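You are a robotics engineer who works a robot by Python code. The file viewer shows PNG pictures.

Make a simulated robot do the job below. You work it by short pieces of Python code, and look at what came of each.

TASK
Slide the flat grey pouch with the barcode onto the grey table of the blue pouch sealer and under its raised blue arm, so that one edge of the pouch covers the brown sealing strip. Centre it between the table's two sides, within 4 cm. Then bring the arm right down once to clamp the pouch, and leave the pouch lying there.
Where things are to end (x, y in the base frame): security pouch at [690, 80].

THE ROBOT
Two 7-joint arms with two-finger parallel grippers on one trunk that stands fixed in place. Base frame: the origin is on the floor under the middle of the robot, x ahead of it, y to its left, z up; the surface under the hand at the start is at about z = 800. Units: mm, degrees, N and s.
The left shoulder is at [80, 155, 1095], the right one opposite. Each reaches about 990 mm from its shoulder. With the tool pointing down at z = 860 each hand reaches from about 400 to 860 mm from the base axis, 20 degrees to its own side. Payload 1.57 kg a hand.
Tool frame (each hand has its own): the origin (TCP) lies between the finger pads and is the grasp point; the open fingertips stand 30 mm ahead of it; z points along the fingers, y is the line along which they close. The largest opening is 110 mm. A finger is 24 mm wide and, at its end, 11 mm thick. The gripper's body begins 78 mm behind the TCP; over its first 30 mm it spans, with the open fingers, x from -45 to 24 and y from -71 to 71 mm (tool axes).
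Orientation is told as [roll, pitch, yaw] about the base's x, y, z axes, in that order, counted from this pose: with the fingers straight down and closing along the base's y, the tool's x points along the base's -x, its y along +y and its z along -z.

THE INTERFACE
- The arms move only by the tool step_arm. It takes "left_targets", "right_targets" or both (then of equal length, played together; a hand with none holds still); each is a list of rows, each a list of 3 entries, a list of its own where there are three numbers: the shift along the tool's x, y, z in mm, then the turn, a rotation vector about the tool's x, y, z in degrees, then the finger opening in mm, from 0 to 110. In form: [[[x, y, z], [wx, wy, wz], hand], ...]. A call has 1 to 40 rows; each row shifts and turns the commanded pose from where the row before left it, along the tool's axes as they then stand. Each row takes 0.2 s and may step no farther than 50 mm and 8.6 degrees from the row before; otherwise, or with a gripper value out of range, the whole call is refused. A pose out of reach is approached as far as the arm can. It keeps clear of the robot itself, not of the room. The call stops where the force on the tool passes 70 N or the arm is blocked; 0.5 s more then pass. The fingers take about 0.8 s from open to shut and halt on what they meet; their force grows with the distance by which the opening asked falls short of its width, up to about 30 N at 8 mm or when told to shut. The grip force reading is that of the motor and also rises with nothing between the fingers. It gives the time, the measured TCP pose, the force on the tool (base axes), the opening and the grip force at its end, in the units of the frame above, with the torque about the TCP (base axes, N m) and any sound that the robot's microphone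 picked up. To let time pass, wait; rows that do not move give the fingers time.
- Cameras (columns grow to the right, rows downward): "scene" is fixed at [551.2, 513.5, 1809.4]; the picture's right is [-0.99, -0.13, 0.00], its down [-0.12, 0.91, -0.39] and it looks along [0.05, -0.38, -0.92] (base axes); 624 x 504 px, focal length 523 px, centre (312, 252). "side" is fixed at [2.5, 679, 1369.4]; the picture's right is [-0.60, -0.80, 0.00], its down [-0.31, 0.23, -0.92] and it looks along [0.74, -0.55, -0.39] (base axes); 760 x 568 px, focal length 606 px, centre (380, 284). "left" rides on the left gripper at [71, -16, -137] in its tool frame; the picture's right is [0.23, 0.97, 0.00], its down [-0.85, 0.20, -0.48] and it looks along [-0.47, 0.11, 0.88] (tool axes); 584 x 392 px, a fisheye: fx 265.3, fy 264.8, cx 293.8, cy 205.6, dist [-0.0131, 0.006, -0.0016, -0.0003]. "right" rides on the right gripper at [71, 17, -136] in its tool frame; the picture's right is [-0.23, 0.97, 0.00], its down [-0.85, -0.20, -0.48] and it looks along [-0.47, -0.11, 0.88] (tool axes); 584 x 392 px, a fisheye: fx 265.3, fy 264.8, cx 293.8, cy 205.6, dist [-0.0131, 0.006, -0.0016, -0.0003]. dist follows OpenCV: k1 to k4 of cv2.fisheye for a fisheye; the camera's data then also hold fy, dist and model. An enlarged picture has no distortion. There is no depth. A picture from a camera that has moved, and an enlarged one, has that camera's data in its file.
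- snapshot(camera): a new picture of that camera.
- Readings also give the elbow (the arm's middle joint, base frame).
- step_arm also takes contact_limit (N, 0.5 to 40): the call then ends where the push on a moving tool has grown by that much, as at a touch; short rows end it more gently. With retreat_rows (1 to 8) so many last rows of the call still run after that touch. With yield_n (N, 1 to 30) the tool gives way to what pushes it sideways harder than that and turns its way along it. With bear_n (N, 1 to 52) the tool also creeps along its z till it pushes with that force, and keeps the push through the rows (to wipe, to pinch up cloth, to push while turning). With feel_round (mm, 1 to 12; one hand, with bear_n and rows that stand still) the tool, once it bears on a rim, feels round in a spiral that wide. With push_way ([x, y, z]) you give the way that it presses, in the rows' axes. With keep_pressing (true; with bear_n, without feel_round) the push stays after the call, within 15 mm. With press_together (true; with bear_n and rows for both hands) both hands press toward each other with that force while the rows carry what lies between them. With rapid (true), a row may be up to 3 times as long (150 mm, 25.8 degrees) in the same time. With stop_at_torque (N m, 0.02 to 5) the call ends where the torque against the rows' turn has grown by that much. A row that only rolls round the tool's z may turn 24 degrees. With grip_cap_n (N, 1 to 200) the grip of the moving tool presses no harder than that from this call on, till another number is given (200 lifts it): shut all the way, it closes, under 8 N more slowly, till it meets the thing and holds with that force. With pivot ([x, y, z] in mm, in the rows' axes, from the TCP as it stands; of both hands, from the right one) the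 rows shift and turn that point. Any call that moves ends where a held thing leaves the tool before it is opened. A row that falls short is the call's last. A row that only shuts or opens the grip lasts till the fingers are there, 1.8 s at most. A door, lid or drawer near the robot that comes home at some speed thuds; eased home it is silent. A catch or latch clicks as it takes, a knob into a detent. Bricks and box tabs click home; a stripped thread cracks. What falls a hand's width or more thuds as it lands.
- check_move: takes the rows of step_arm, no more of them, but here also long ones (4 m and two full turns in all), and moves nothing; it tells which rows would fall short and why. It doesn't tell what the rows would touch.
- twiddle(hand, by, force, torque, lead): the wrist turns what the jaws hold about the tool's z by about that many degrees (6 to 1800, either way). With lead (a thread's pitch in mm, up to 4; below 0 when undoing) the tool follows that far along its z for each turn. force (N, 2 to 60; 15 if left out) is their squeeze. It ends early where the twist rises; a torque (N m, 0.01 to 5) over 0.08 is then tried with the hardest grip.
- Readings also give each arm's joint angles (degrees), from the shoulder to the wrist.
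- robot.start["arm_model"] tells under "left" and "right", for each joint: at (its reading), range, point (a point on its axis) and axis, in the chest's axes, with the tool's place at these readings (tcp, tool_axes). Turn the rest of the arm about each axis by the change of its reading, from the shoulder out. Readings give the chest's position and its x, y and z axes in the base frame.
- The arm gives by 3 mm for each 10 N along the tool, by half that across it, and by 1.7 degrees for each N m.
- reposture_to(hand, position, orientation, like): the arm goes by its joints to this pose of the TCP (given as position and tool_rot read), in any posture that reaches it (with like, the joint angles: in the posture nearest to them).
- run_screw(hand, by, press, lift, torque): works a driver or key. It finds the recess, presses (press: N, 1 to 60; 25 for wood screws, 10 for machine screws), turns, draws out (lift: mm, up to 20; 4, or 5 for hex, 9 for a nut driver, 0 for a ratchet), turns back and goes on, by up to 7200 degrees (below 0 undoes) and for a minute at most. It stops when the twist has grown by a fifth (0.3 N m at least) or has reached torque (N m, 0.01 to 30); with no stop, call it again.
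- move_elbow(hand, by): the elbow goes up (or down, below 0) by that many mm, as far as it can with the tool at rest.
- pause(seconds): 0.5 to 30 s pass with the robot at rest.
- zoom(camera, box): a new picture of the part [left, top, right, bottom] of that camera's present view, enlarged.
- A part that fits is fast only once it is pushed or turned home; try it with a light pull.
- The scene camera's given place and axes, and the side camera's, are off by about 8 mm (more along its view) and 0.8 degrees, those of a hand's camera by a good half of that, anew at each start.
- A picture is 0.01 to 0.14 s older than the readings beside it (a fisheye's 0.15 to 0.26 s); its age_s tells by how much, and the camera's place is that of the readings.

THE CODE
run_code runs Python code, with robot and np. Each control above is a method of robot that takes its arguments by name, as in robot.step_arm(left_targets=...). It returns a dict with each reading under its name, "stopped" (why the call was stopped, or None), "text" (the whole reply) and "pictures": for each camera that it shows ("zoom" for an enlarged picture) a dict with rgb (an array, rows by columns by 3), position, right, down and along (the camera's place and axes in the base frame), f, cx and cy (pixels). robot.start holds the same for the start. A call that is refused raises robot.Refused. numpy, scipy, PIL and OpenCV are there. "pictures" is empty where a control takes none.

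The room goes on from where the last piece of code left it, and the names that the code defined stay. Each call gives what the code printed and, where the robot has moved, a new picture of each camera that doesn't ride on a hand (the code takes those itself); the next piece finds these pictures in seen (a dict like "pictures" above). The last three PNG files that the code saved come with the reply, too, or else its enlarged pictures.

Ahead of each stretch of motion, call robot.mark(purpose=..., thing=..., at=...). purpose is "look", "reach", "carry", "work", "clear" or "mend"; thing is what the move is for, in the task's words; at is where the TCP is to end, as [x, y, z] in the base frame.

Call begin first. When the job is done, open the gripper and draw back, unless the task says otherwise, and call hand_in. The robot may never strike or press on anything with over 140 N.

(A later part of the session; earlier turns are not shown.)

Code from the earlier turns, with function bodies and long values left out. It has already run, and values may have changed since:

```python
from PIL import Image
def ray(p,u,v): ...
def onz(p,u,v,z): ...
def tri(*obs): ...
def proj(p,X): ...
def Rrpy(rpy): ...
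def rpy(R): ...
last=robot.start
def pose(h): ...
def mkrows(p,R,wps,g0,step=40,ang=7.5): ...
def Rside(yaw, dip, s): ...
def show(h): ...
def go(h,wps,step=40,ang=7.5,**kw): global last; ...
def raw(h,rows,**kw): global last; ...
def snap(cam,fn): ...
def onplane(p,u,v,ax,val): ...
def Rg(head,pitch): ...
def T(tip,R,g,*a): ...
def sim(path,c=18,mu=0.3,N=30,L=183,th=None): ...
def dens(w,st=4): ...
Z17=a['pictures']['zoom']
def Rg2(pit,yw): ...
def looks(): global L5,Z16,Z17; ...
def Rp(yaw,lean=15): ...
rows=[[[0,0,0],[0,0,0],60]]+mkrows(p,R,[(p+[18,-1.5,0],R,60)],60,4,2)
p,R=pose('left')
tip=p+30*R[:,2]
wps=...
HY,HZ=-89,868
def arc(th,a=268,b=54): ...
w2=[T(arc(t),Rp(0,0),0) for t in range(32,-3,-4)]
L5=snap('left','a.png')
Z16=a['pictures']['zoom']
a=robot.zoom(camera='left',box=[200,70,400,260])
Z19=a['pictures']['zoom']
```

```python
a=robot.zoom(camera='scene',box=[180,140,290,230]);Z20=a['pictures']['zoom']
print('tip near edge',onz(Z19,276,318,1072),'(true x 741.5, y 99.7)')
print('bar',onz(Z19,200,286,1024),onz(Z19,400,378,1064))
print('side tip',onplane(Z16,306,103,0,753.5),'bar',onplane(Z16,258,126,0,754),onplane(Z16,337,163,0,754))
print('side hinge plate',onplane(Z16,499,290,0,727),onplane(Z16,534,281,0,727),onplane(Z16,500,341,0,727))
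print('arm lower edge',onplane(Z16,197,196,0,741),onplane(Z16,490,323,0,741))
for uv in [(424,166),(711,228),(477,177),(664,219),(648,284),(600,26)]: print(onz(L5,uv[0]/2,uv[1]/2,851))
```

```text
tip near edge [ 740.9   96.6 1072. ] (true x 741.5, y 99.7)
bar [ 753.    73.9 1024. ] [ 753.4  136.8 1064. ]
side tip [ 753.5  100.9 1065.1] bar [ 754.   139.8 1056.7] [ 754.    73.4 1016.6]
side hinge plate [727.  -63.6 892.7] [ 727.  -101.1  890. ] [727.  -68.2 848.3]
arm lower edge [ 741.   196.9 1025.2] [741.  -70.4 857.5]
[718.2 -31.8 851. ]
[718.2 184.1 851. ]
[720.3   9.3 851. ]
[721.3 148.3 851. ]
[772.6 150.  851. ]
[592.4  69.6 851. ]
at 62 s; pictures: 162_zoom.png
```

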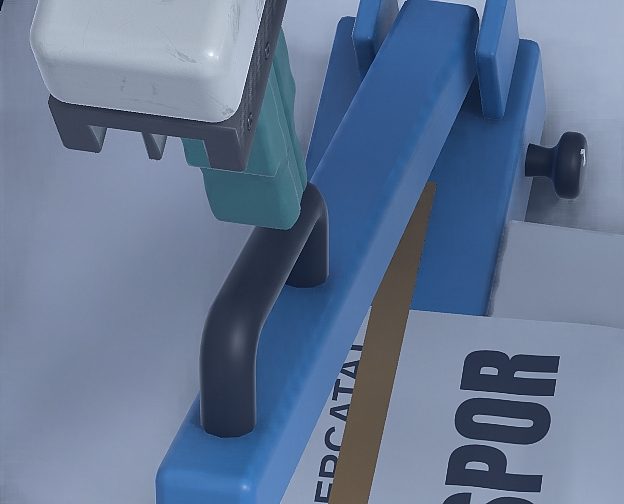

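```python
HY=-87
def arc(th,a=267,b=54):
    t=np.radians(th);return np.array([753.7,HY+a*np.cos(t)-b*np.sin(t)-9,HZ+a*np.sin(t)+b*np.cos(t)])
R0_=Rp(0,0)
robot.mark(purpose='work',thing='raised blue arm of the pouch sealer',at=T(arc(0),R0_,0)[0].round().tolist())
go('left',[T(arc(t),R0_,0) for t in (32,30,28)],step=5,contact_limit=22)
if not last['stopped']:
    go('left',[T(arc(t),R0_,0) for t in (26,24,22,20,18,16,14,12,10,8,6,5,4)],step=15)
a=robot.zoom(camera='side',box=[280,270,550,470]);Z16=a['pictures']['zoom'];Image.fromarray(Z16['rgb']).save('b.png')
L5=snap('left','a.png')
print(last['text'].split('chest axes')[1])
```

```text
t 63.6 stop None | [754.1, 112.9, 1072.5] [0.2, 0.2, -0.1] F [0.2, -0.4, 0.9] T [0.0, -0.02, -0.01] open 0.0 22.2 q [-17.0, 51.9, -27.0, 48.0, 11.8, 83.4, -1.7] el [399.4, 109.4, 1319.1]
t 66.5 stop None | [752.1, 166.8, 970.4] [-0.6, 0.2, 0.1] F [-3.7, -2.4, 3.2] T [-0.04, 0.11, 0.03] open 0.0 22.5 q [-13.3, 54.2, -27.6, 59.8, 14.4, 69.4, -8.7] el [414.1, 129.2, 1303.9]
: [[1.0, 0.0001, -0.0033], [-0.0001, 1.0, 0.0001], [0.0033, -0.0001, 1.0]]
at 67 s; pictures: scene, side, b.png, a.png
```

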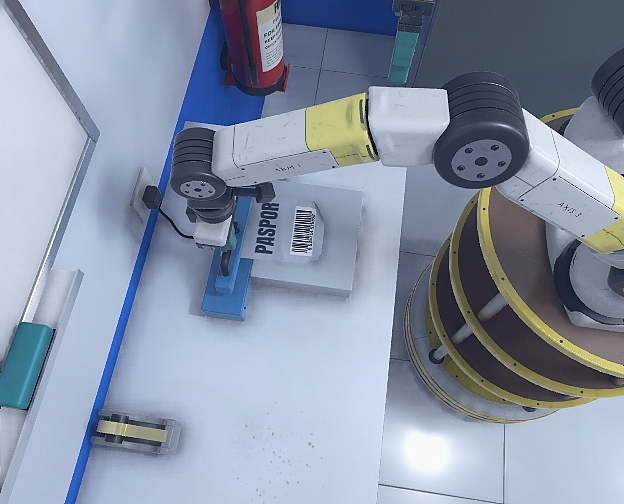

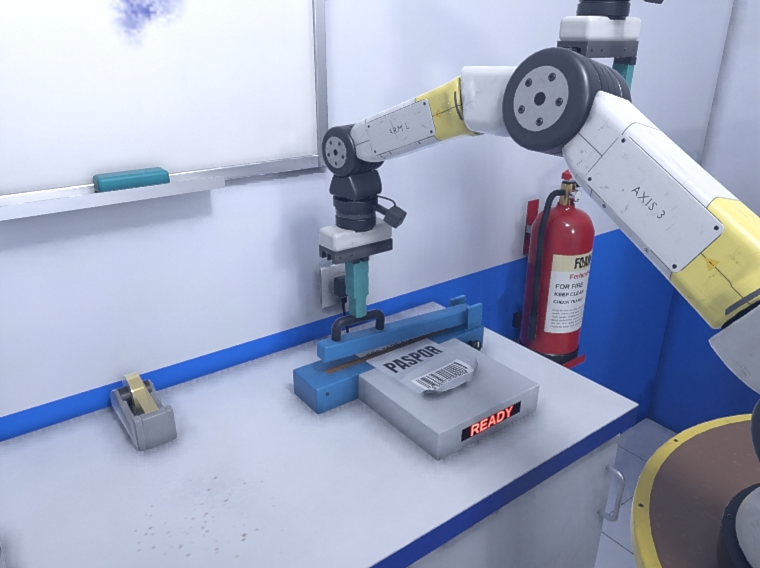

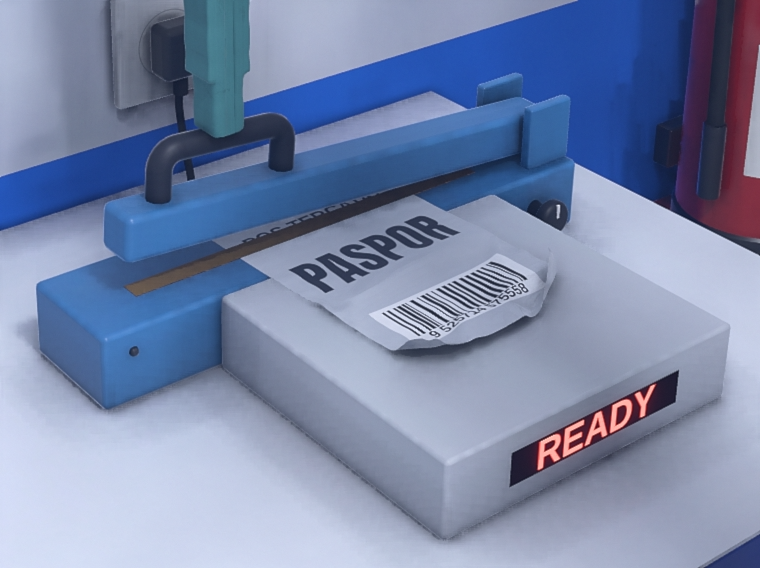

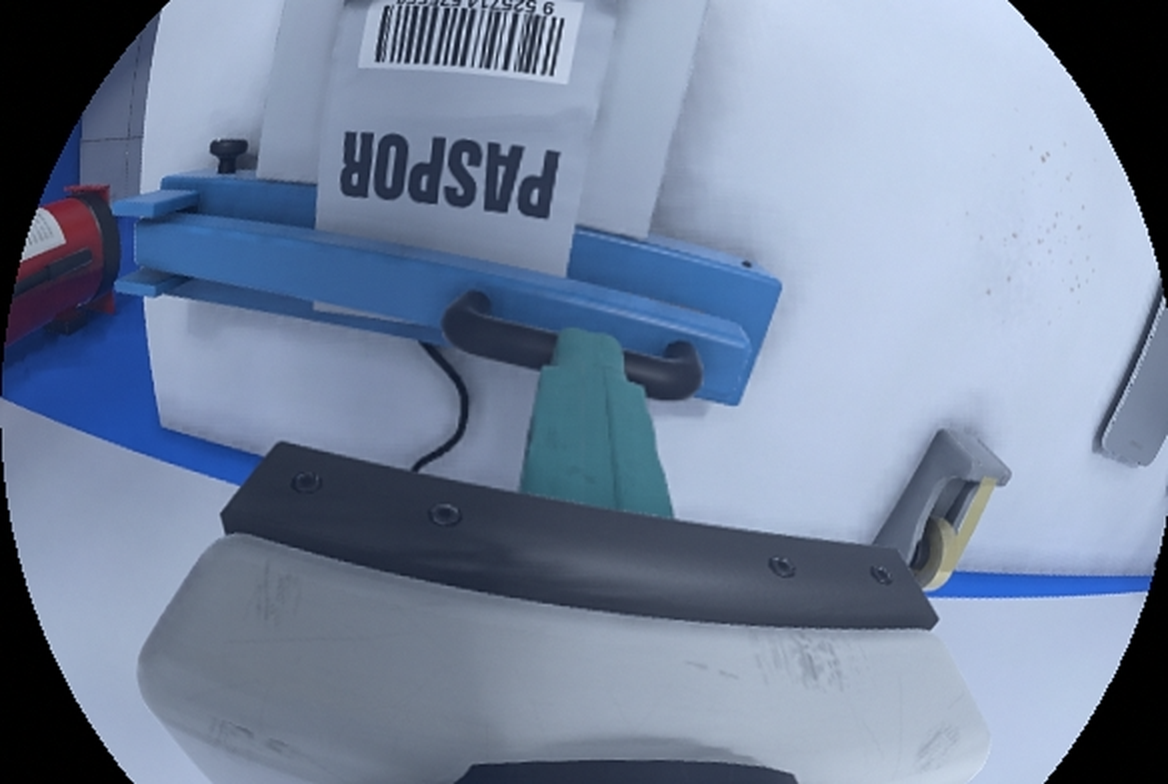

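```python
raw('left',[[[0.2,0.5,3],[0,0,0],0]]*3+[[[0,0,0],[0,0,0],0]]*13,bear_n=14,keep_pressing=True)
print(last['text'].split('chest axes')[1])
a=robot.zoom(camera='side',box=[280,270,550,470]);Z16=a['pictures']['zoom'];Image.fromarray(Z16['rgb']).save('b.png')
a=robot.zoom(camera='side',box=[300,320,420,410]);Image.fromarray(a['pictures']['zoom']['rgb']).save('c.png')
```

```text
t 69.9 stop None | [752.8, 170.8, 952.3] [-0.2, 0.1, 0.1] F [-3.9, 2.4, 13.4] T [0.09, 0.06, 0.01] open 0.0 21.9 q [-12.9, 55.2, -27.4, 60.8, 14.3, 67.2, -9.0] el [417.8, 127.7, 1300.0]
: [[1.0, 0.0, -0.0027], [0.0, 1.0, -0.0001], [0.0027, 0.0001, 1.0]]
heard: thud
at 70 s; pictures: scene, side, b.png, c.png
```

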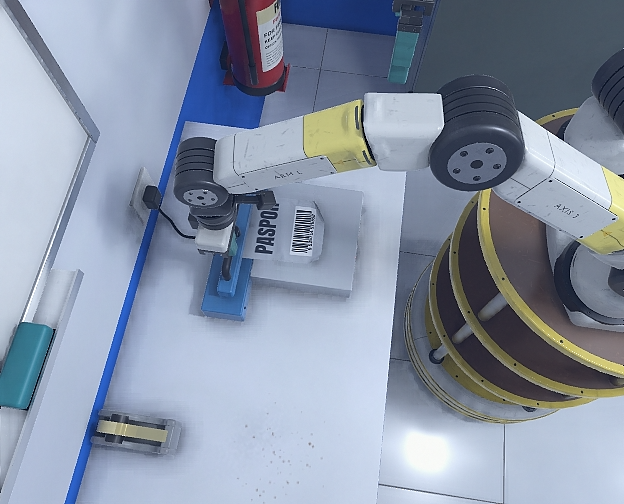

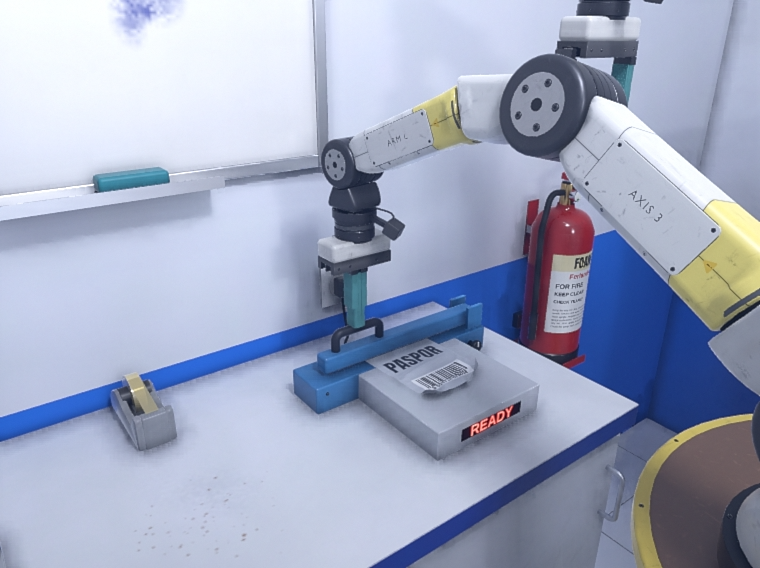

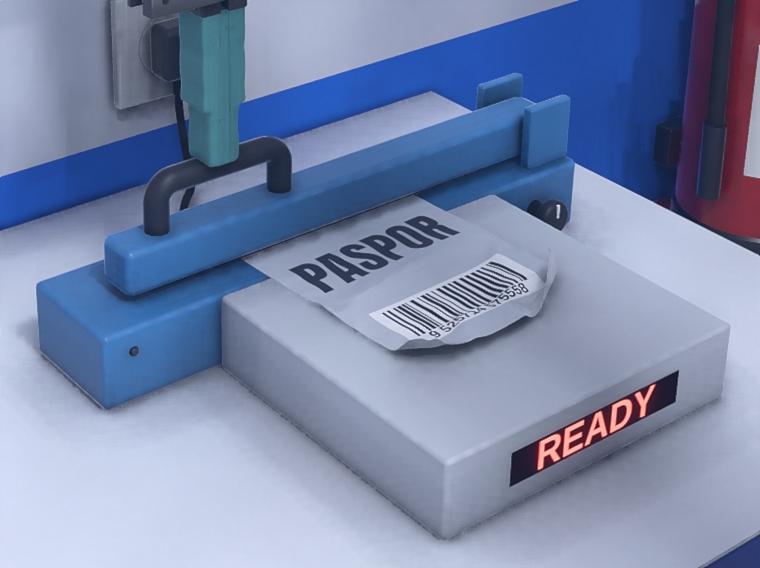

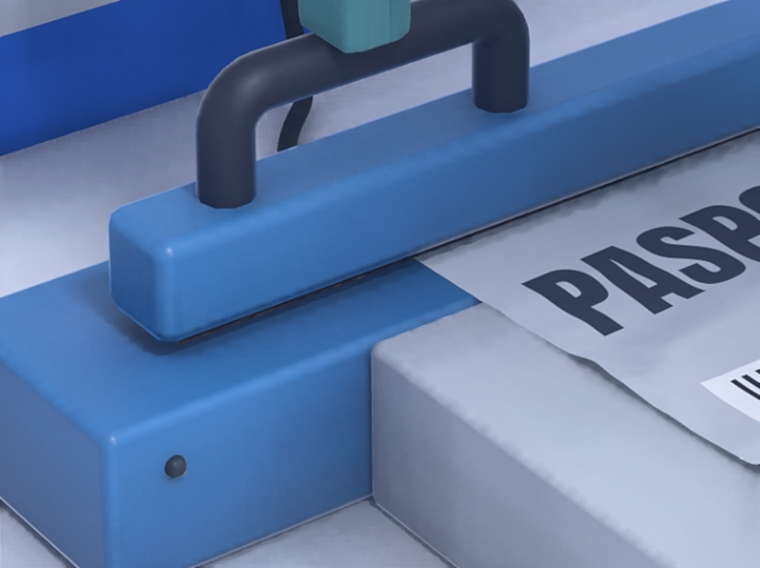

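```python
last=robot.pause(seconds=1.0);show('left');print(last['text'].split('chest axes')[1])
a=robot.zoom(camera='side',box=[280,270,550,470]);Image.fromarray(a['pictures']['zoom']['rgb']).save('a.png')
p,R=pose('left')
wps=[T(arc(t)+[-1,0,0],R0_,0) for t in (1,3,6,9,12,15,18,21,24,27,29,31,32)]+[T([750,100,1085],R0_,0,15),T([700,120,1105],R0_,30,30),T([560,300,1130],R0_,110,35)]
print(robot.check_move(left_targets=mkrows(p,R,wps,0,20,6))['text'])
robot.mark(purpose='clear',thing='blue arm of the pouch sealer',at=wps[-1][0].round().tolist())
go('left',wps,step=20);print(last['text'].split('chest axes')[1])
a=robot.zoom(camera='side',box=[270,220,560,470]);Z16=a['pictures']['zoom'];Image.fromarray(Z16['rgb']).save('b.png')
a=robot.zoom(camera='scene',box=[170,110,390,340]);Z17=a['pictures']['zoom'];Image.fromarray(Z17['rgb']).save('c.png')
```

```text
t 70.9 stop None | [752.8, 170.8, 952.3] [-0.2, 0.1, 0.1] F [-2.7, 2.0, 13.7] T [0.13, 0.06, 0.01] open 0.0 22.4 q [-12.9, 55.2, -27.4, 60.9, 14.3, 67.1, -9.0] el [417.8, 127.7, 1300.0]
: [[1.0, 0.0, -0.0027], [0.0, 1.0, -0.0001], [0.0027, 0.0001, 1.0]]
every row is in reach
t 76.2 stop None | [557.8, 297.8, 1154.3] [-0.3, -0.4, 0.0] F [-0.3, -0.2, 0.1] T [0.01, 0.02, 0.04] open 109.9 0.2 q [-16.5, 16.9, -35.5, 89.7, 1.4, 73.2, -18.0] el [222.5, 197.9, 1459.6]
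: [[1.0, -0.0002, -0.0029], [0.0002, 1.0, -0.0004], [0.0029, 0.0004, 1.0]]
at 76 s; pictures: scene, side, a.png, b.png, c.png
```

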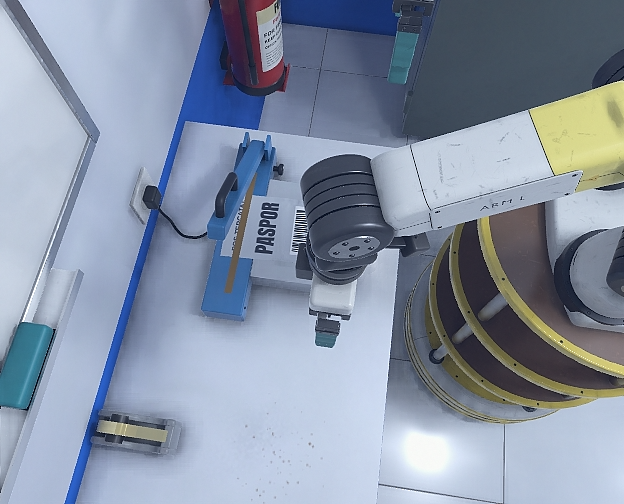

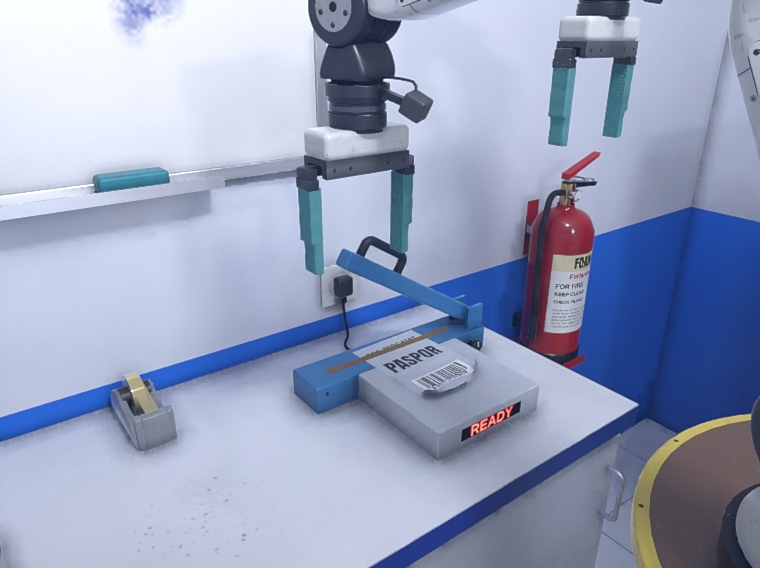

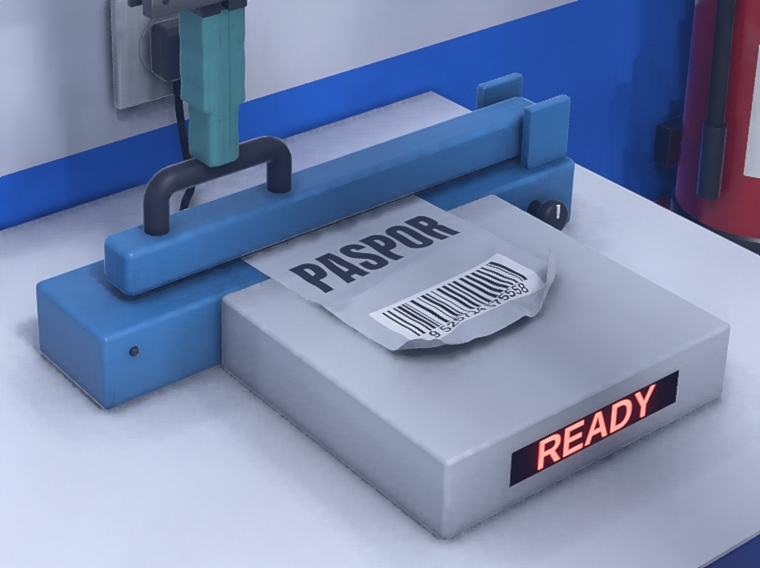

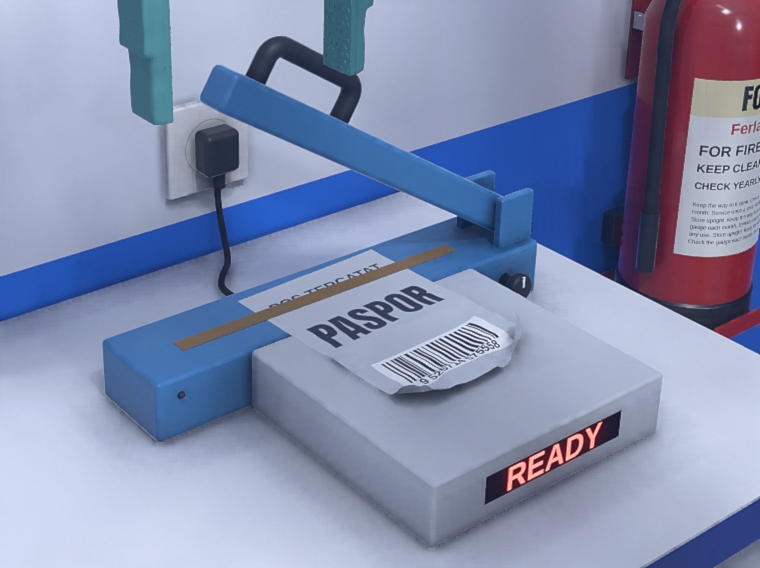

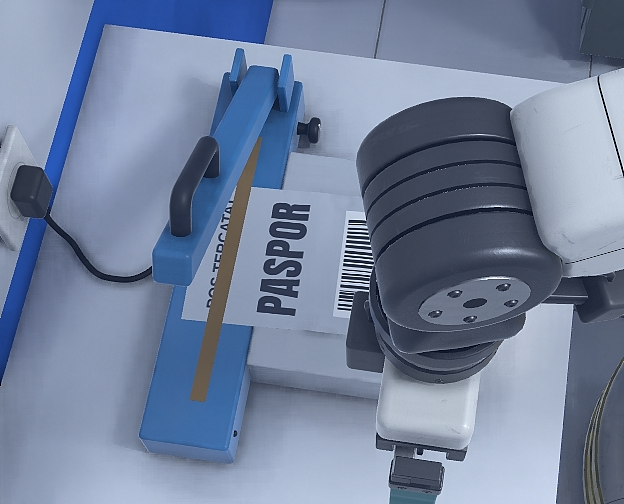

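```python
for n,uv in [('far left corner',(181,319)),('right edge',(283,189)),('left edge',(254,327)),('table right',(290,152)),('table left',(249,364))]: print(n,onz(Z17,*uv,851))
L5=snap('left','a.png')
```

```text
far left corner [783.4 147.9 851. ]
right edge [714.2   4.3 851. ]
left edge [716.7 146.9 851. ]
table right [714.2 -36.4 851. ]
table left [714.9 182.4 851. ]
at 76 s; pictures: a.png
```

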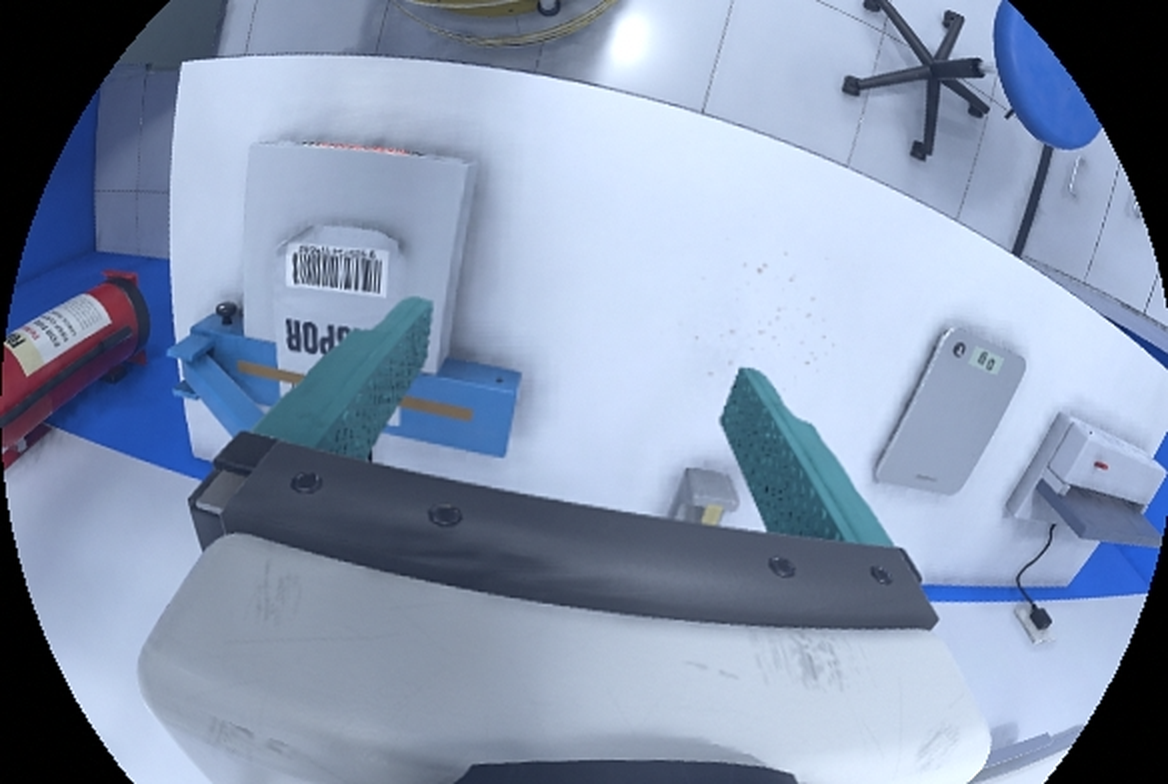

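Request:
hand_in()

```text
Handed in.
```

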